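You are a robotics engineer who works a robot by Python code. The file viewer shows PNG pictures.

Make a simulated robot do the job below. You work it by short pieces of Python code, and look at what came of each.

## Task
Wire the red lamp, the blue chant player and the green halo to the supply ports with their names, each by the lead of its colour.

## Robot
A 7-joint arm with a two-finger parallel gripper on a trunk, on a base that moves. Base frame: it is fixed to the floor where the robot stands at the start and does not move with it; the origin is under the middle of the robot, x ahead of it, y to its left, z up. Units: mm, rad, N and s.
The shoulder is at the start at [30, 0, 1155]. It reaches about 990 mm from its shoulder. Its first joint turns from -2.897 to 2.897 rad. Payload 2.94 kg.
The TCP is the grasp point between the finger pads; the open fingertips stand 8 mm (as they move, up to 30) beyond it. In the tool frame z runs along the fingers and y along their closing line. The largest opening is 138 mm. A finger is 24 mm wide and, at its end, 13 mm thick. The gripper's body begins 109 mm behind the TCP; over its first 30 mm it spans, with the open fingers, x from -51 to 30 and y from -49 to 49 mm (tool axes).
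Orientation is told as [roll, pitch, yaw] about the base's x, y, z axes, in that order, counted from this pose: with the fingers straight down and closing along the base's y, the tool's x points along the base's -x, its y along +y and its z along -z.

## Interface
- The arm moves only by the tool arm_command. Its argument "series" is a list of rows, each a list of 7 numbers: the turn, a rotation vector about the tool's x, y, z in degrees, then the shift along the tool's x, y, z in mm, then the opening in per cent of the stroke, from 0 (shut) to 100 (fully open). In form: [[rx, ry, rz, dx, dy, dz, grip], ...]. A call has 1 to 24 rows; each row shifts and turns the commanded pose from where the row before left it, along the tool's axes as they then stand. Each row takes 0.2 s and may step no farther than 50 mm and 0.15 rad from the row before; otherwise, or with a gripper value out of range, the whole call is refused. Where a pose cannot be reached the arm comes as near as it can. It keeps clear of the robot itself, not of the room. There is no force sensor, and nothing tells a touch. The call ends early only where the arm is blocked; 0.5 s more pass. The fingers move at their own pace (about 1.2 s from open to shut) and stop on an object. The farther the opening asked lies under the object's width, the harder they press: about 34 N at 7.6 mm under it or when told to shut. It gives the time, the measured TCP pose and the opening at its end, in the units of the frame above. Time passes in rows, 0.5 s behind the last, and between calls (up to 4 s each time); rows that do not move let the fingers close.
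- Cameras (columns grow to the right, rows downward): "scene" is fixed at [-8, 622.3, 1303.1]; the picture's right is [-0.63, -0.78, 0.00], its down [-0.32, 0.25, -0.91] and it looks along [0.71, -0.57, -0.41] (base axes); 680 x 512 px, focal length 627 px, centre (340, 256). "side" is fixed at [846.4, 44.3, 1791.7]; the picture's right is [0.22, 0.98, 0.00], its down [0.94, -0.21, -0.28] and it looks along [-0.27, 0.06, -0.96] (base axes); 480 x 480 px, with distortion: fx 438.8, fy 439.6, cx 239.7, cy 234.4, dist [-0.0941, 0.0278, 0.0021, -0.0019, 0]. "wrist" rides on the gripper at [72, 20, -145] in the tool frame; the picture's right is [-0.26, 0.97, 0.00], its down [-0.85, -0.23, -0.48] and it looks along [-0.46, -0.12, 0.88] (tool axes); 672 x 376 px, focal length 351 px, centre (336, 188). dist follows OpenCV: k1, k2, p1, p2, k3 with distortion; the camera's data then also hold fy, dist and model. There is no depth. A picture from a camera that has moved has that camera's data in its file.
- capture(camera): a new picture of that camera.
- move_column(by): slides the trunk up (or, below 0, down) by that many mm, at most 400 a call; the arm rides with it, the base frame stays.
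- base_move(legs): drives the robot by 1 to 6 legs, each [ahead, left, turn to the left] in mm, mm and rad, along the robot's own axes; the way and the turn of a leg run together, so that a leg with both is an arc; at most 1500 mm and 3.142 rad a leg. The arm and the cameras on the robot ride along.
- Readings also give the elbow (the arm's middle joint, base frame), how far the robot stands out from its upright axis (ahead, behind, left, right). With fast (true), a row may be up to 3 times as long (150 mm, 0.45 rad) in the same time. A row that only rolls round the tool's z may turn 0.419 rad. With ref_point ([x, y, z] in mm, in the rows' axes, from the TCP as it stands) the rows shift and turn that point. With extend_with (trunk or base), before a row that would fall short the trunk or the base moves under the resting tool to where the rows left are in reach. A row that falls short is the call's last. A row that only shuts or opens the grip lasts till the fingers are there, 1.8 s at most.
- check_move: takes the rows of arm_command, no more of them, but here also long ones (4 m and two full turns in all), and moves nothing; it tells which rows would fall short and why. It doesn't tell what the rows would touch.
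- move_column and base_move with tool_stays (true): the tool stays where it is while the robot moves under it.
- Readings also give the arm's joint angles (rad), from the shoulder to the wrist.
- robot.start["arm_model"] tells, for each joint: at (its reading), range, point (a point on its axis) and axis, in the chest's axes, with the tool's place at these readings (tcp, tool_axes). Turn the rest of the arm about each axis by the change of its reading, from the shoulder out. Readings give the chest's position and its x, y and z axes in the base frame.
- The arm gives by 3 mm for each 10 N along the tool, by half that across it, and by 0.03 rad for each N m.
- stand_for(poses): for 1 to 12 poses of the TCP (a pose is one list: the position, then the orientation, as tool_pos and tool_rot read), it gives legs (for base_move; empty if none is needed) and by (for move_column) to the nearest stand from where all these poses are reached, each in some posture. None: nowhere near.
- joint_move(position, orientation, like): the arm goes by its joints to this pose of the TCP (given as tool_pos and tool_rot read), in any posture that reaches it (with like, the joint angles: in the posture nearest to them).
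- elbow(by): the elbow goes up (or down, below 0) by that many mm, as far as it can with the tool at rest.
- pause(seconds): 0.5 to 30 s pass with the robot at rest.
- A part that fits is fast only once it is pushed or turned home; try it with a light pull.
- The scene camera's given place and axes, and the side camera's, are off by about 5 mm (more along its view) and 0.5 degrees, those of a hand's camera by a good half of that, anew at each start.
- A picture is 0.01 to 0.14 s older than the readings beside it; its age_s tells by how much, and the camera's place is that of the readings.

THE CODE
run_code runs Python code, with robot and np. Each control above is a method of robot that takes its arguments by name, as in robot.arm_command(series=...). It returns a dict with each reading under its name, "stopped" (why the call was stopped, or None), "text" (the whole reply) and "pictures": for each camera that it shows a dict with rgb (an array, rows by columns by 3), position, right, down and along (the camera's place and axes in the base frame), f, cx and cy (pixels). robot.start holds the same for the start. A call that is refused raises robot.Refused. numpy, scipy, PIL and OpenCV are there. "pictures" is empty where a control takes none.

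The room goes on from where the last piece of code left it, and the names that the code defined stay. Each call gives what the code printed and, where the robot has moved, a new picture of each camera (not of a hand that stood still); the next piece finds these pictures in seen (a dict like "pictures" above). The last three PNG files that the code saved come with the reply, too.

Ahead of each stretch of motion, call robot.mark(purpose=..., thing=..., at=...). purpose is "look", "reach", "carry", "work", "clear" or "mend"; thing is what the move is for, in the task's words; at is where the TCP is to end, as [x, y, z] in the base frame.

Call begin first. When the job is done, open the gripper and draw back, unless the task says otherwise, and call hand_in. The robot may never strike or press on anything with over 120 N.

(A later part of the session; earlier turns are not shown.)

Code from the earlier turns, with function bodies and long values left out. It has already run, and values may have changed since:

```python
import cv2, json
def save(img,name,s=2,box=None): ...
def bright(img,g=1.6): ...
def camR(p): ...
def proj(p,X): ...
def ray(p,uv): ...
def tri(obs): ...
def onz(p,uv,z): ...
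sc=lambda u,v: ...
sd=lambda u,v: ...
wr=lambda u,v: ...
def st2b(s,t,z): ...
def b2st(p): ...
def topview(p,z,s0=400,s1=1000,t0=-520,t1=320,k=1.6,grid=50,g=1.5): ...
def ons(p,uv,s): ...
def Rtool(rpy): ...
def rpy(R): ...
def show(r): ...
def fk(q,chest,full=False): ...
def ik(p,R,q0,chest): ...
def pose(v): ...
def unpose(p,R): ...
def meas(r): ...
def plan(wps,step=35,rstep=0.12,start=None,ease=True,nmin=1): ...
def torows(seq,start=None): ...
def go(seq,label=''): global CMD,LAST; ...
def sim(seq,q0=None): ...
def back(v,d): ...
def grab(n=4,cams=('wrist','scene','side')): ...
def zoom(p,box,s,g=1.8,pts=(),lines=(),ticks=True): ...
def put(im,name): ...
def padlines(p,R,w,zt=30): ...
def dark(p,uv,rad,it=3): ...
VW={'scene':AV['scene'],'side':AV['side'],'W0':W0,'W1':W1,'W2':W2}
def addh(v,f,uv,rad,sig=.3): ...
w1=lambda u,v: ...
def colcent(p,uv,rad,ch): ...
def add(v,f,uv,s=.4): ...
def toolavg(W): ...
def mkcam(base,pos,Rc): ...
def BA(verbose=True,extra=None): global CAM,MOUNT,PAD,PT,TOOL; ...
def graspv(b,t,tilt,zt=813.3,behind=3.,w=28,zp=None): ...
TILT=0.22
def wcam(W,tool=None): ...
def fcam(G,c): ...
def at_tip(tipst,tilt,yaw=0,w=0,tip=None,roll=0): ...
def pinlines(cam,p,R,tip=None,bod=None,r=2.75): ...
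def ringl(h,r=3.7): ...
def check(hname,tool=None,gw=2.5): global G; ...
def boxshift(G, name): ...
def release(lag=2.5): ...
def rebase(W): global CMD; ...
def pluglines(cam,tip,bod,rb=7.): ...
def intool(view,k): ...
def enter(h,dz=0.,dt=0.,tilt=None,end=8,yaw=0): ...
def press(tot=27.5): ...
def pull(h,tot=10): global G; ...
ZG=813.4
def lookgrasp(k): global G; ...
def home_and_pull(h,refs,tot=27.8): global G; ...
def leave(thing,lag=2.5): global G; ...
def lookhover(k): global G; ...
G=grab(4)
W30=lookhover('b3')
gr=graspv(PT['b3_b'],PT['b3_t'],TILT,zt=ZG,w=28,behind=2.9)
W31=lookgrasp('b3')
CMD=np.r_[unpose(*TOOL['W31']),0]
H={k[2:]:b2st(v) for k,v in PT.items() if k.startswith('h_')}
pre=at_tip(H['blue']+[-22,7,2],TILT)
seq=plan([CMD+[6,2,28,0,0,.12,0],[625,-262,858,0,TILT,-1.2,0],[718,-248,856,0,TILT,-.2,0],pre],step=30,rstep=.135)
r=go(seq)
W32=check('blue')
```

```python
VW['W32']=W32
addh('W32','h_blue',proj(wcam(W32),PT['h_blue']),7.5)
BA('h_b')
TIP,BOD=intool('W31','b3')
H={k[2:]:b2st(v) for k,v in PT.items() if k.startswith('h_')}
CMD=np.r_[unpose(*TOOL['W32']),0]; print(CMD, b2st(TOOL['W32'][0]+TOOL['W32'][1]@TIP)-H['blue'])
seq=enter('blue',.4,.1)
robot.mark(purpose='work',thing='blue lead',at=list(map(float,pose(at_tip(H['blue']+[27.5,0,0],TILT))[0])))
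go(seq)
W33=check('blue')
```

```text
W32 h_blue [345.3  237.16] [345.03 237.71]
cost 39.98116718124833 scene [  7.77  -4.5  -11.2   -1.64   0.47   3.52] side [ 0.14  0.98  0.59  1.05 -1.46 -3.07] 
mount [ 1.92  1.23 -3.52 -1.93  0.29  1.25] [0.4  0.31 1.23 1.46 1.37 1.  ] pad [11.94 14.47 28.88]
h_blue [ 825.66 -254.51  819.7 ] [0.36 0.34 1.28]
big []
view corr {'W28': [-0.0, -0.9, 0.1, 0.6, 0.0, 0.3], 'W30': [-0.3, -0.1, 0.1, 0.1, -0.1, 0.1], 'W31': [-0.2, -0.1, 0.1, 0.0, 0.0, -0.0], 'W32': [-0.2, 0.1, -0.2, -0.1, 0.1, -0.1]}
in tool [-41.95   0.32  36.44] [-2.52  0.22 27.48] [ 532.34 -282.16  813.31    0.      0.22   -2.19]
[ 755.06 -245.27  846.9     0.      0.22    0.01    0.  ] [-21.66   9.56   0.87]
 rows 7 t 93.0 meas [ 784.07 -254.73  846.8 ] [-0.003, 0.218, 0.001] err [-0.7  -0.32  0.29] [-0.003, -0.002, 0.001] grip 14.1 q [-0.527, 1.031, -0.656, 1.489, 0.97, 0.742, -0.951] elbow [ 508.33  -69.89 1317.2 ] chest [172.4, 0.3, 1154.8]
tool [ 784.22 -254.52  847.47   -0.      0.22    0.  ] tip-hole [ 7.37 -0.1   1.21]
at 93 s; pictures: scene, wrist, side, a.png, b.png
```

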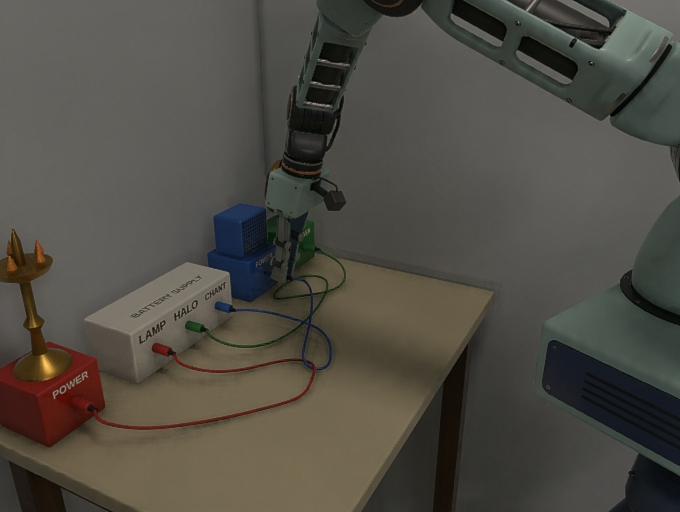

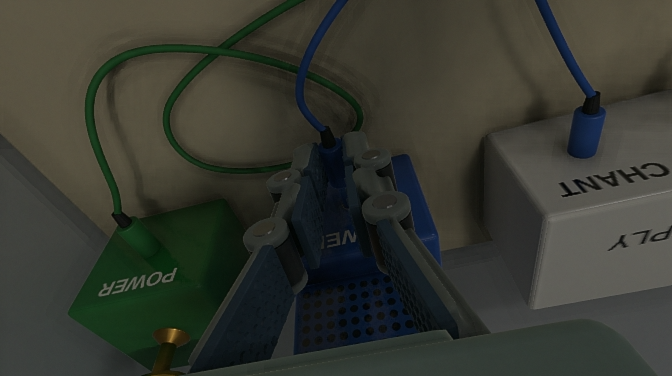

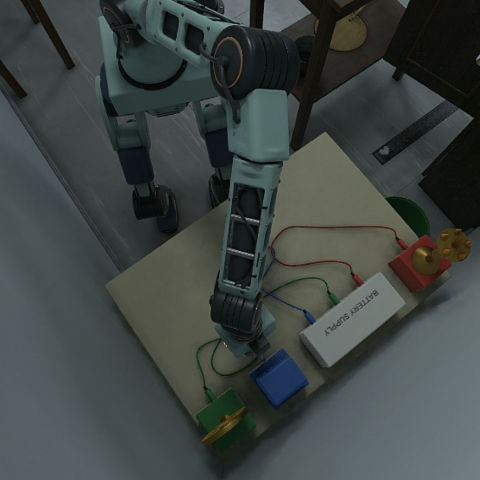

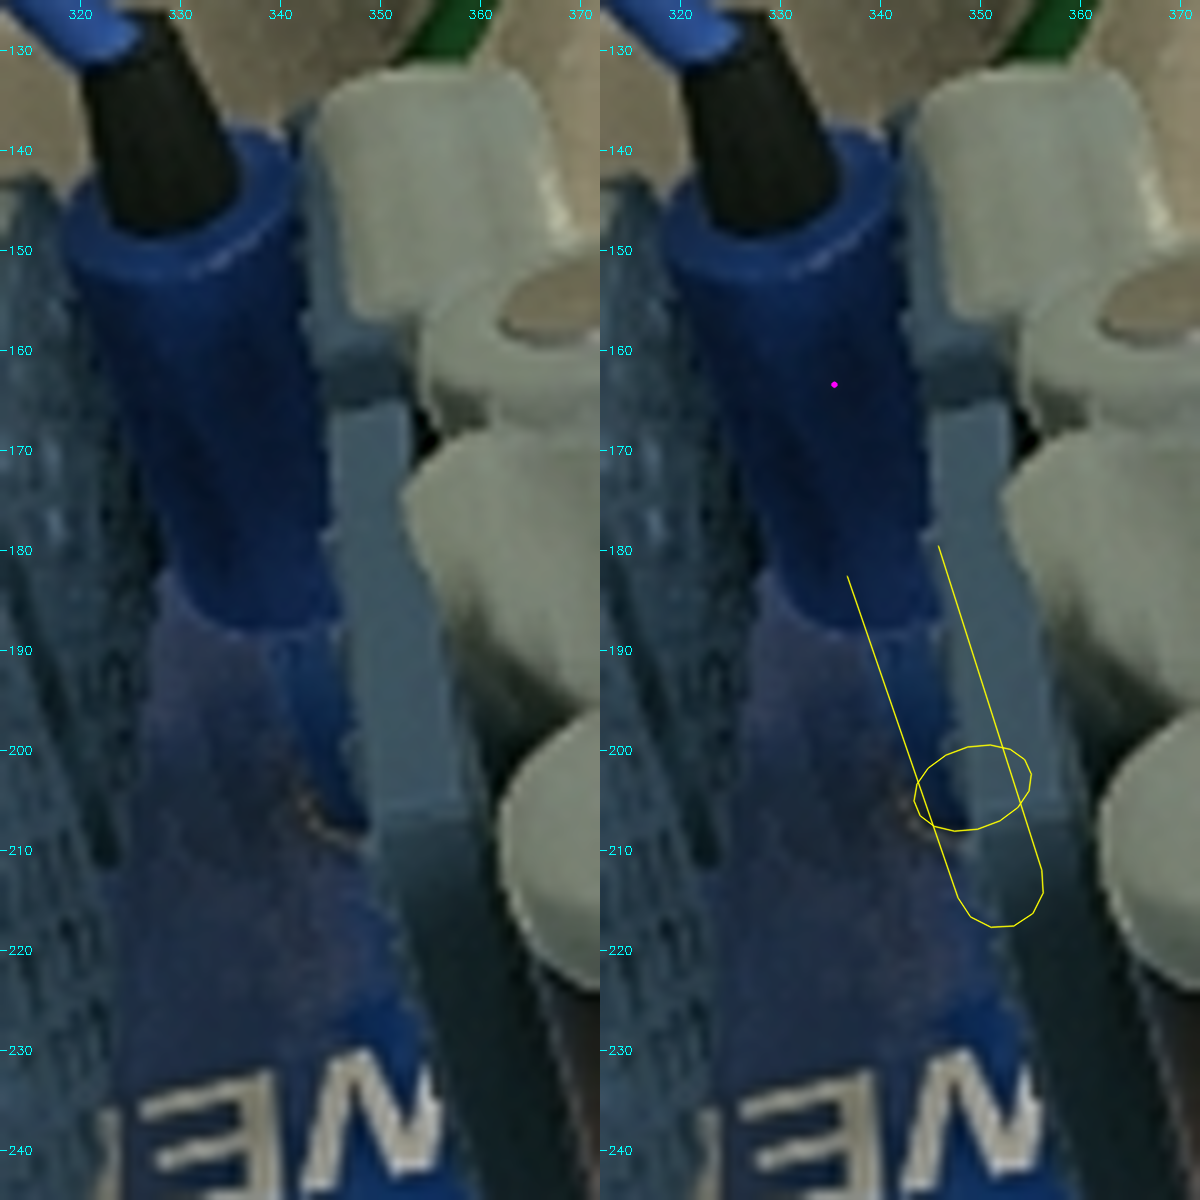

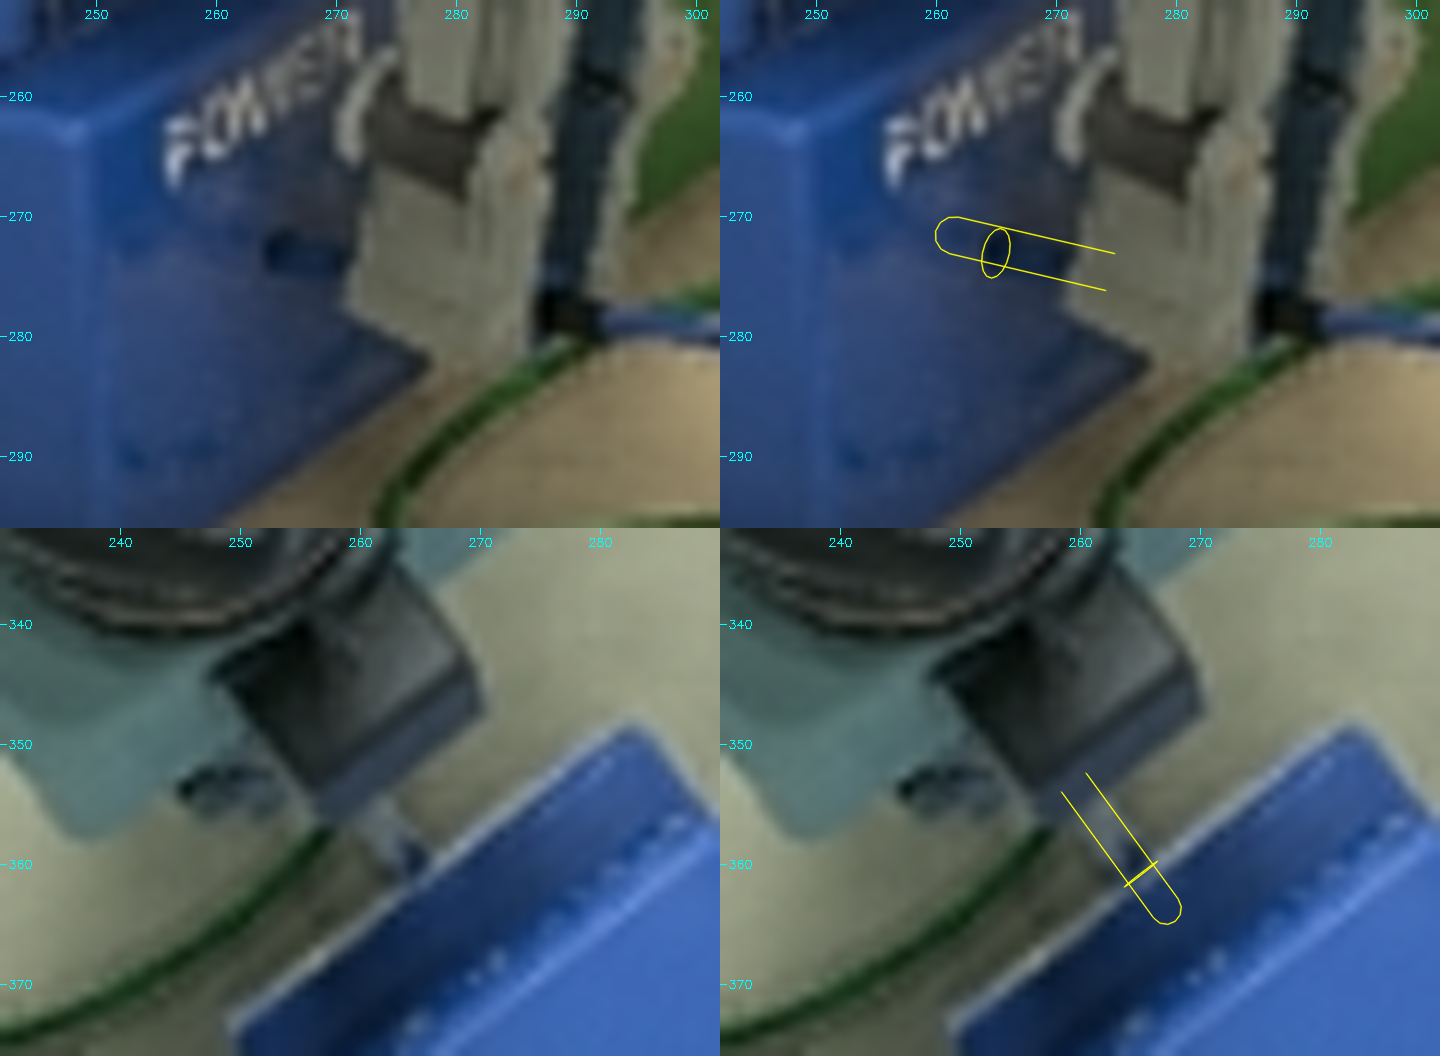

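```python
home_and_pull('blue',[],28.2)
print(boxshift(G,'blue'))
```

```text
rows 7 t 94.8 meas [ 805.11 -253.82  845.5 ] [0.001, 0.202, 0.0] err [-7.86  0.59 -1.01] [0.001, -0.018, 0.0] grip 14.1 q [-0.524, 1.093, -0.686, 1.37, 0.955, 0.813, -0.88] elbow [ 518.54  -69.03 1298.6 ] chest [172.3, 0.4, 1153.0]
tool [ 804.81 -253.88  845.93    0.      0.2    -0.  ] tip-hole [27.56  0.6  -1.05]
depth 27.557664243620025 lag 8.160017345645201
 rows 3 t 95.6 meas [ 804.98 -254.86  845.5 ] [-0.003, 0.225, 0.001] err [ 2.97 -0.45 -1.01] [-0.003, 0.005, 0.001] grip 14.1 q [-0.525, 1.07, -0.672, 1.414, 0.974, 0.77, -0.915] elbow [ 514.98  -66.7  1304.5 ] chest [174.6, 1.5, 1154.7]
tip-hole [27.83 -0.61  0.09]
[]
[]
[0.02 0.   1.  ]
at 96 s; pictures: scene, wrist, side, a.png, b.png
```

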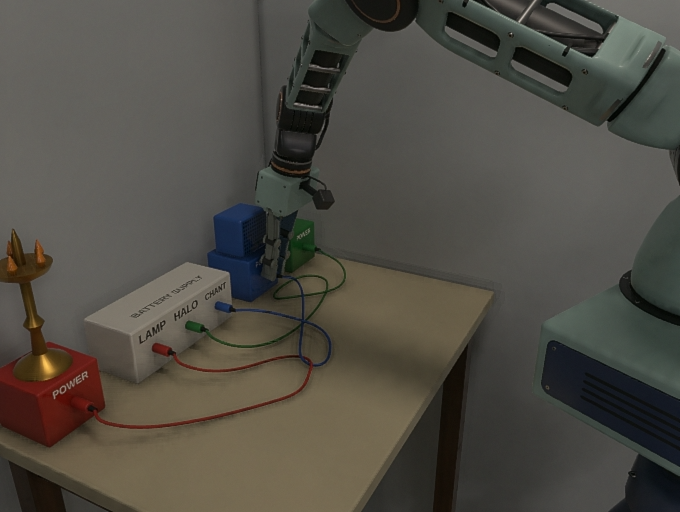

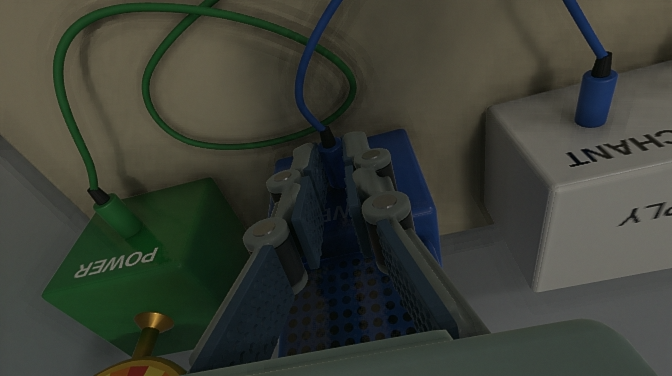

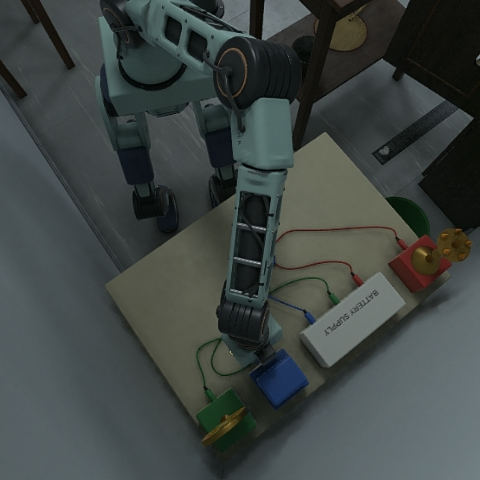

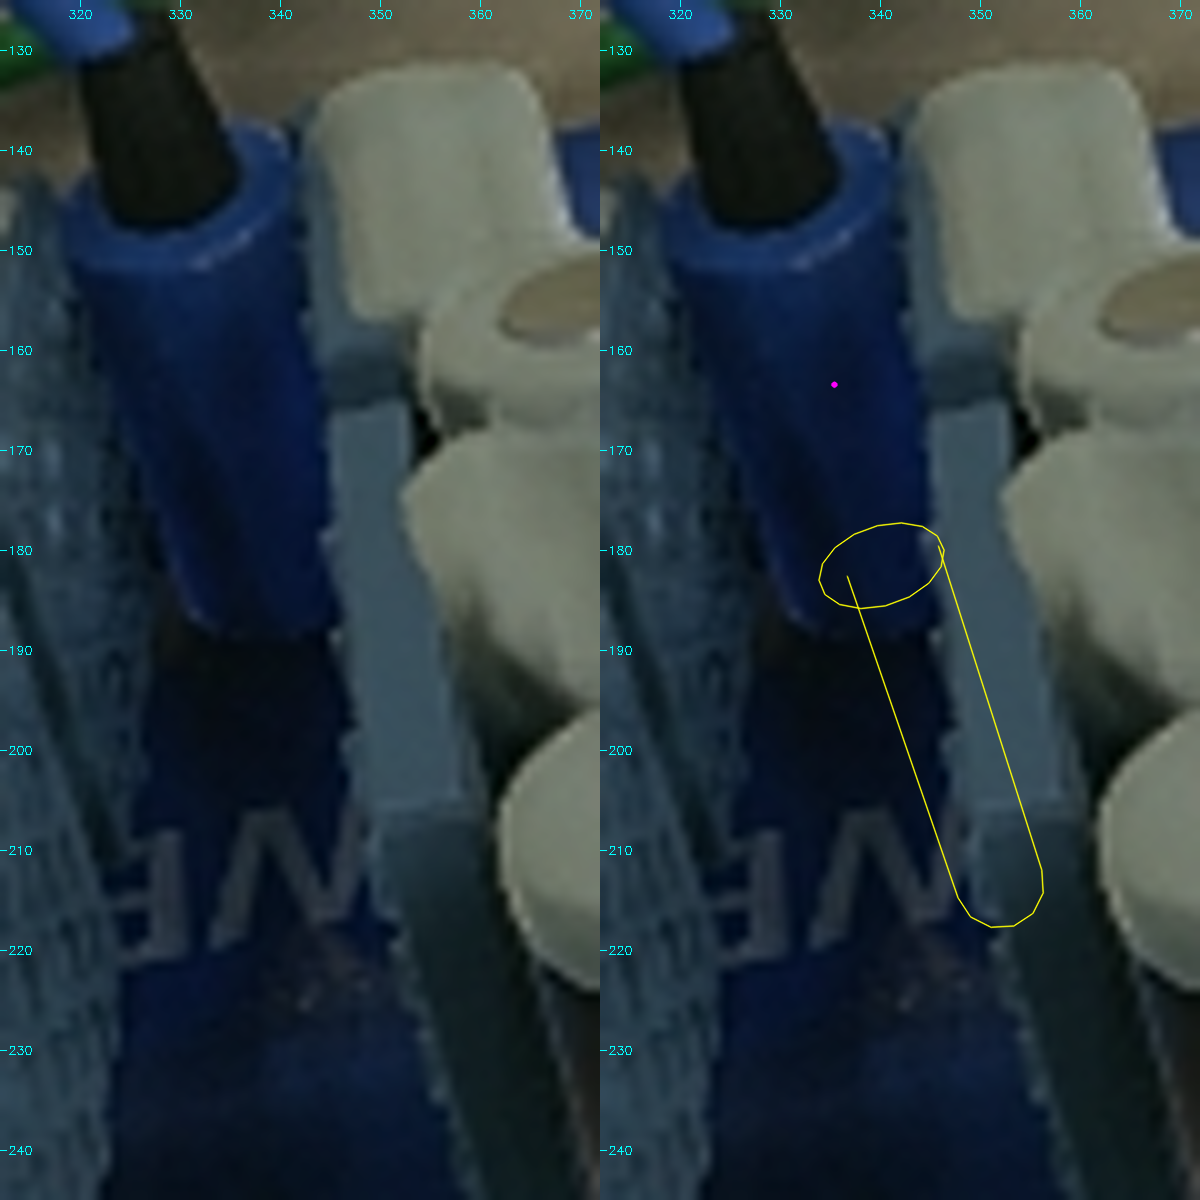

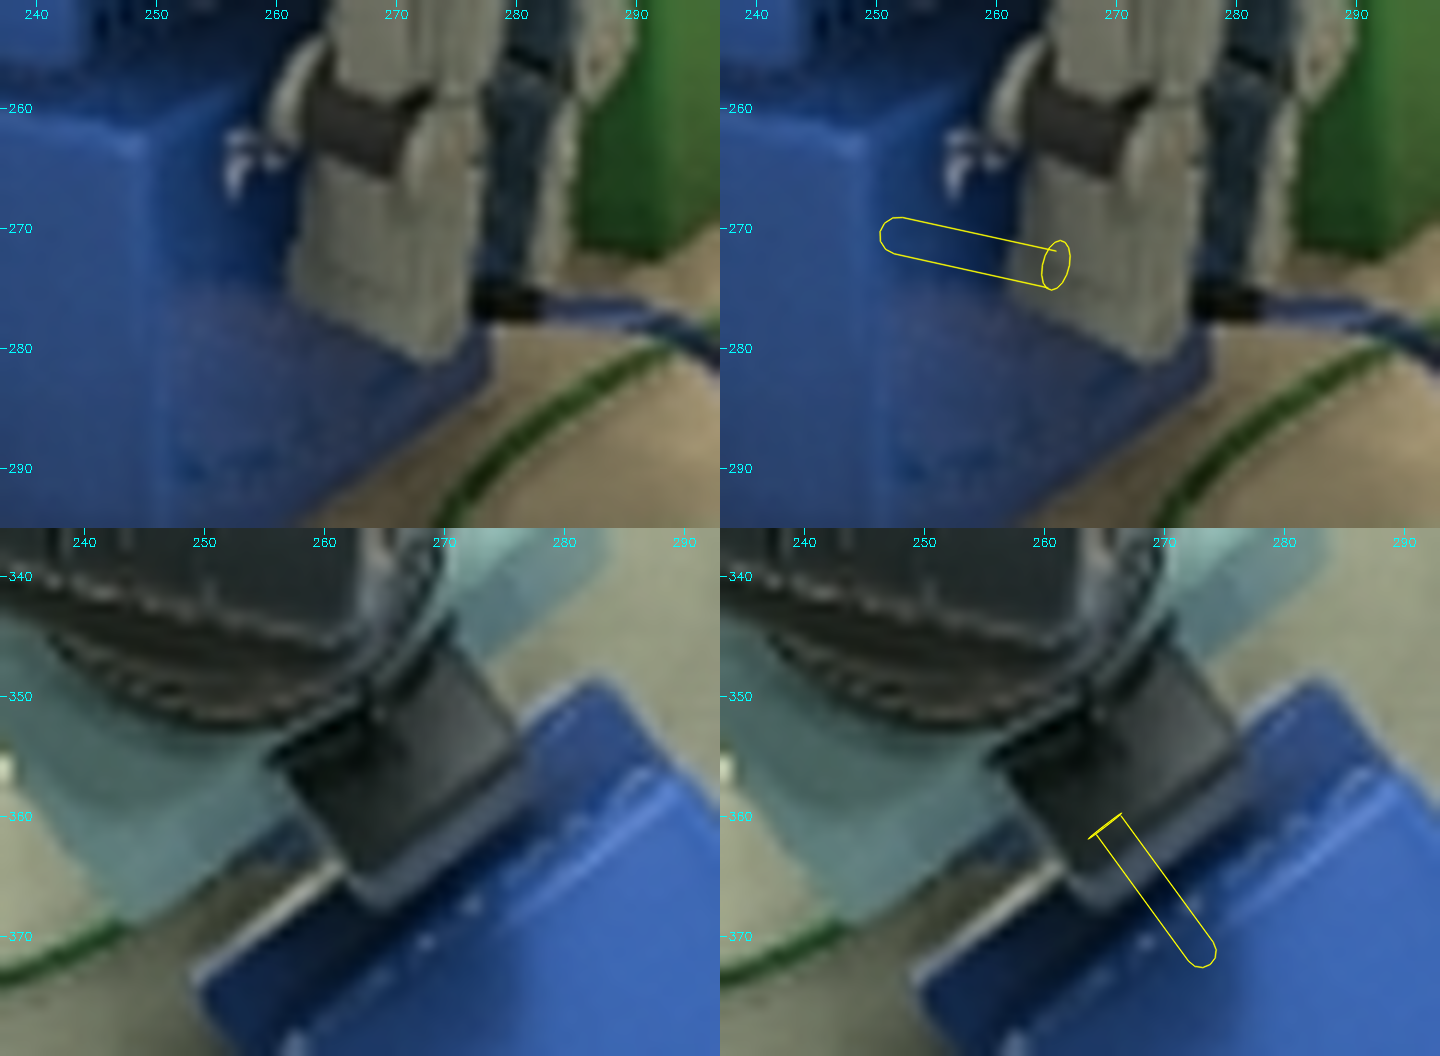

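```python
rel=release(2.7); up=back(rel[-1],50)
end=np.array([640,-225,1030,0,TILT,0,138.])
seq=rel+plan([up,[745,-247,965,0,TILT,0,90],end],start=rel[-1],step=35); print(len(seq)); sim(seq)
robot.mark(purpose='clear',thing='blue lead',at=list(map(float,pose(end)[0])))
go(seq)
G=grab(6)
cs=fcam(G,'scene'); cd=fcam(G,'side')
put(topview(cd,820,560,960,-470,230,2),'a.png')
put(zoom(cs,(0,150,400,450),3.6,1.7,ticks=False),'b.png')
put(zoom(G['wrist'],(0,0,672,376),2.2,2.2,ticks=False),'c.png')
print({k:boxshift(G,k) for k in ('red','sup','blue','green')})
# distance from each port face to the rear of its plug's body
for k,ch in dict(red=0,LAMP=0,HALO=1,CHANT=2,blue=2,green=1).items():
    h=b2st(PT['h_'+k]); ds=np.arange(10,40,.25)
    uv=proj(cd,[st2b(h[0]-d,h[1],h[2]+4) for d in ds]).astype(np.float32)-.5
    v=cv2.remap(cd['f32'].astype(np.float32),uv[None,:,0],uv[None,:,1],cv2.INTER_LINEAR)[0][:,ch]
    th=(v[:30].mean()+v.min())/2; print(k,ds[np.argmax(v<th)])
```

```text
12
q [-0.89  0.43 -1.    2.    0.66  0.8  -0.89] e 0.0 elbow [ 349.49  -29.29 1474.07] wrist [ 580.65 -224.98 1295.45]
 rows 12 t 98.5 meas [ 642.49 -225.94 1029.8 ] [-0.002, 0.217, 0.002] err [ 2.49 -0.94 -0.2 ] [-0.002, -0.003, 0.002] grip 136.5 q [-0.895, 0.443, -1.005, 1.988, 0.663, 0.806, -0.888] elbow [ 351.29  -27.32 1471.6 ] chest [172.3, 0.7, 1155.3]
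{'red': array([-0.02,  0.05,  1.  ]), 'sup': array([-0.03, -0.01,  1.  ]), 'blue': array([0.03, 0.  , 1.  ]), 'green': array([0.  , 0.02, 1.  ])}
red 25.5
LAMP 26.25
HALO 26.0
CHANT 26.0
blue 26.0
green 26.25
at 98 s; pictures: scene, wrist, side, a.png, b.png, c.png
```

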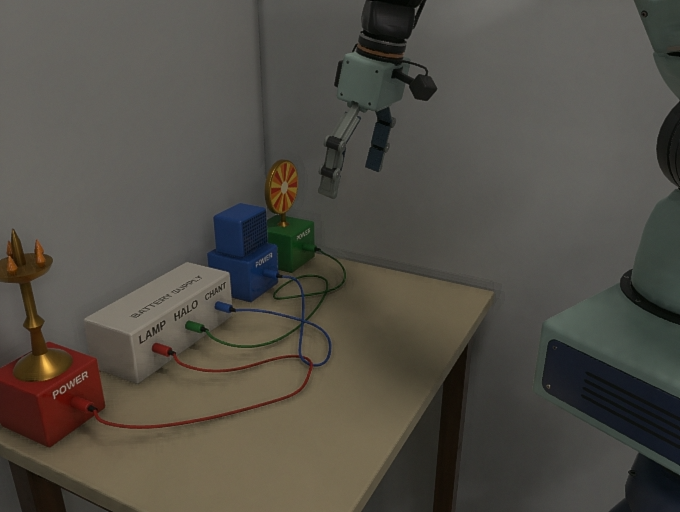

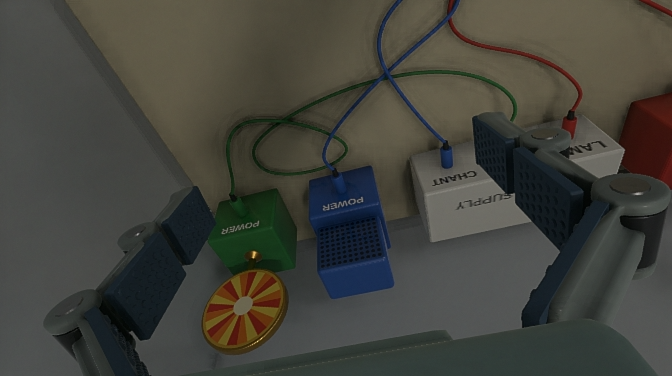

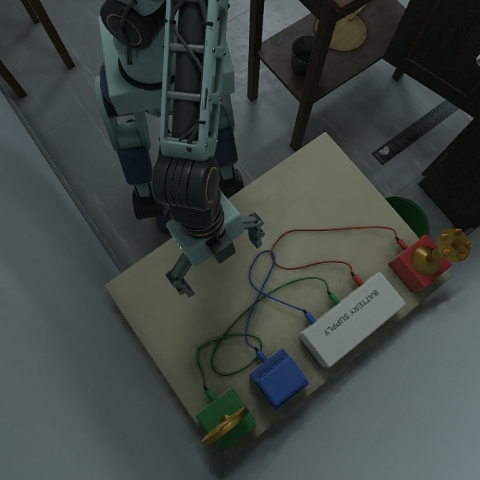

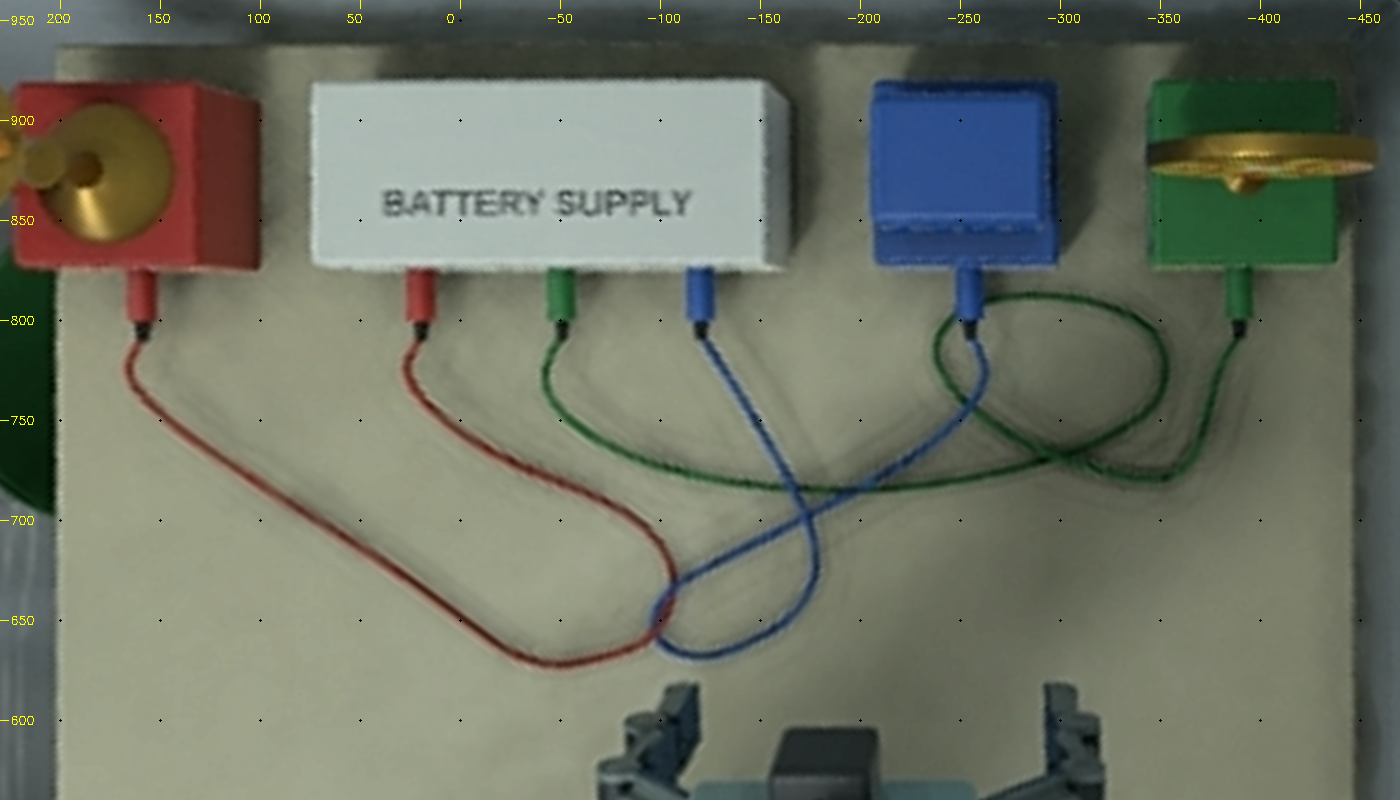

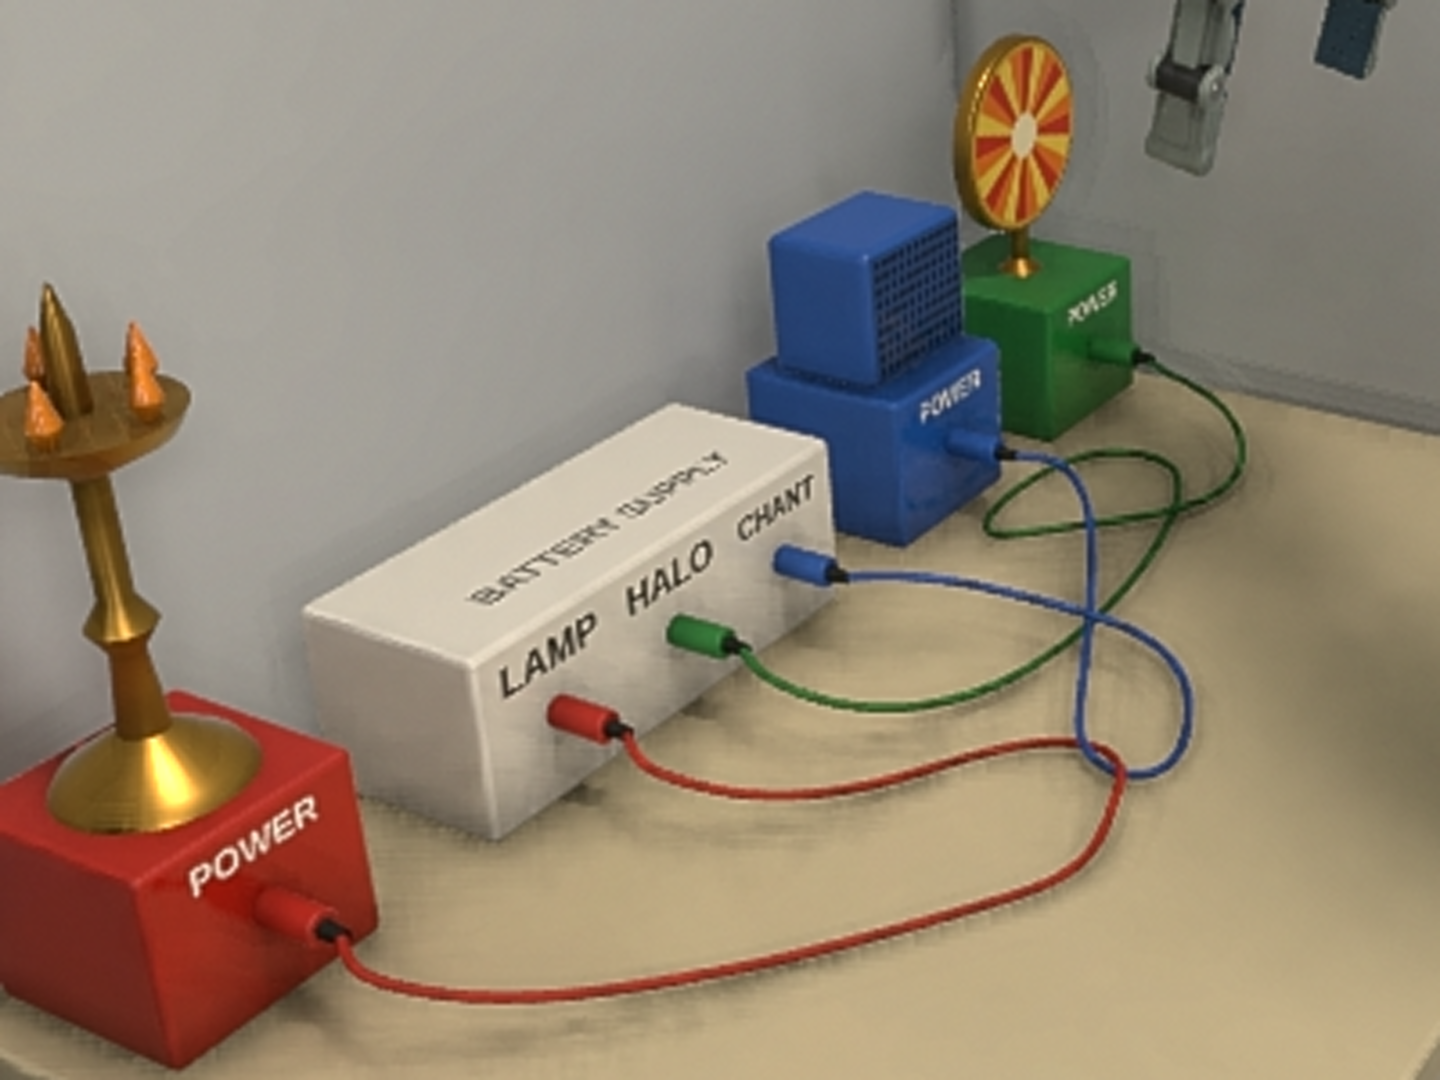

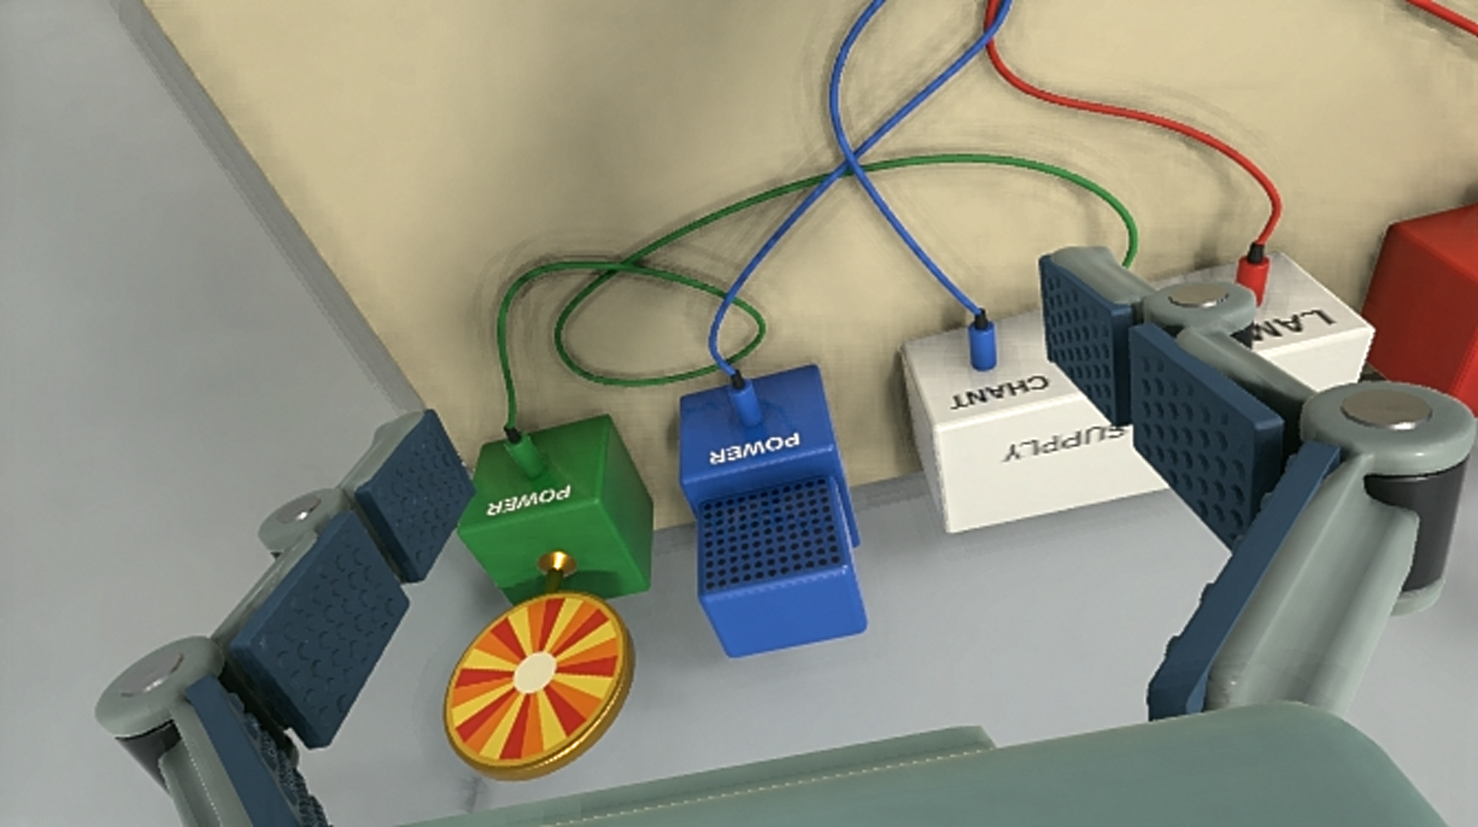

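Request:
hand_in()

```text
Handed in.
```

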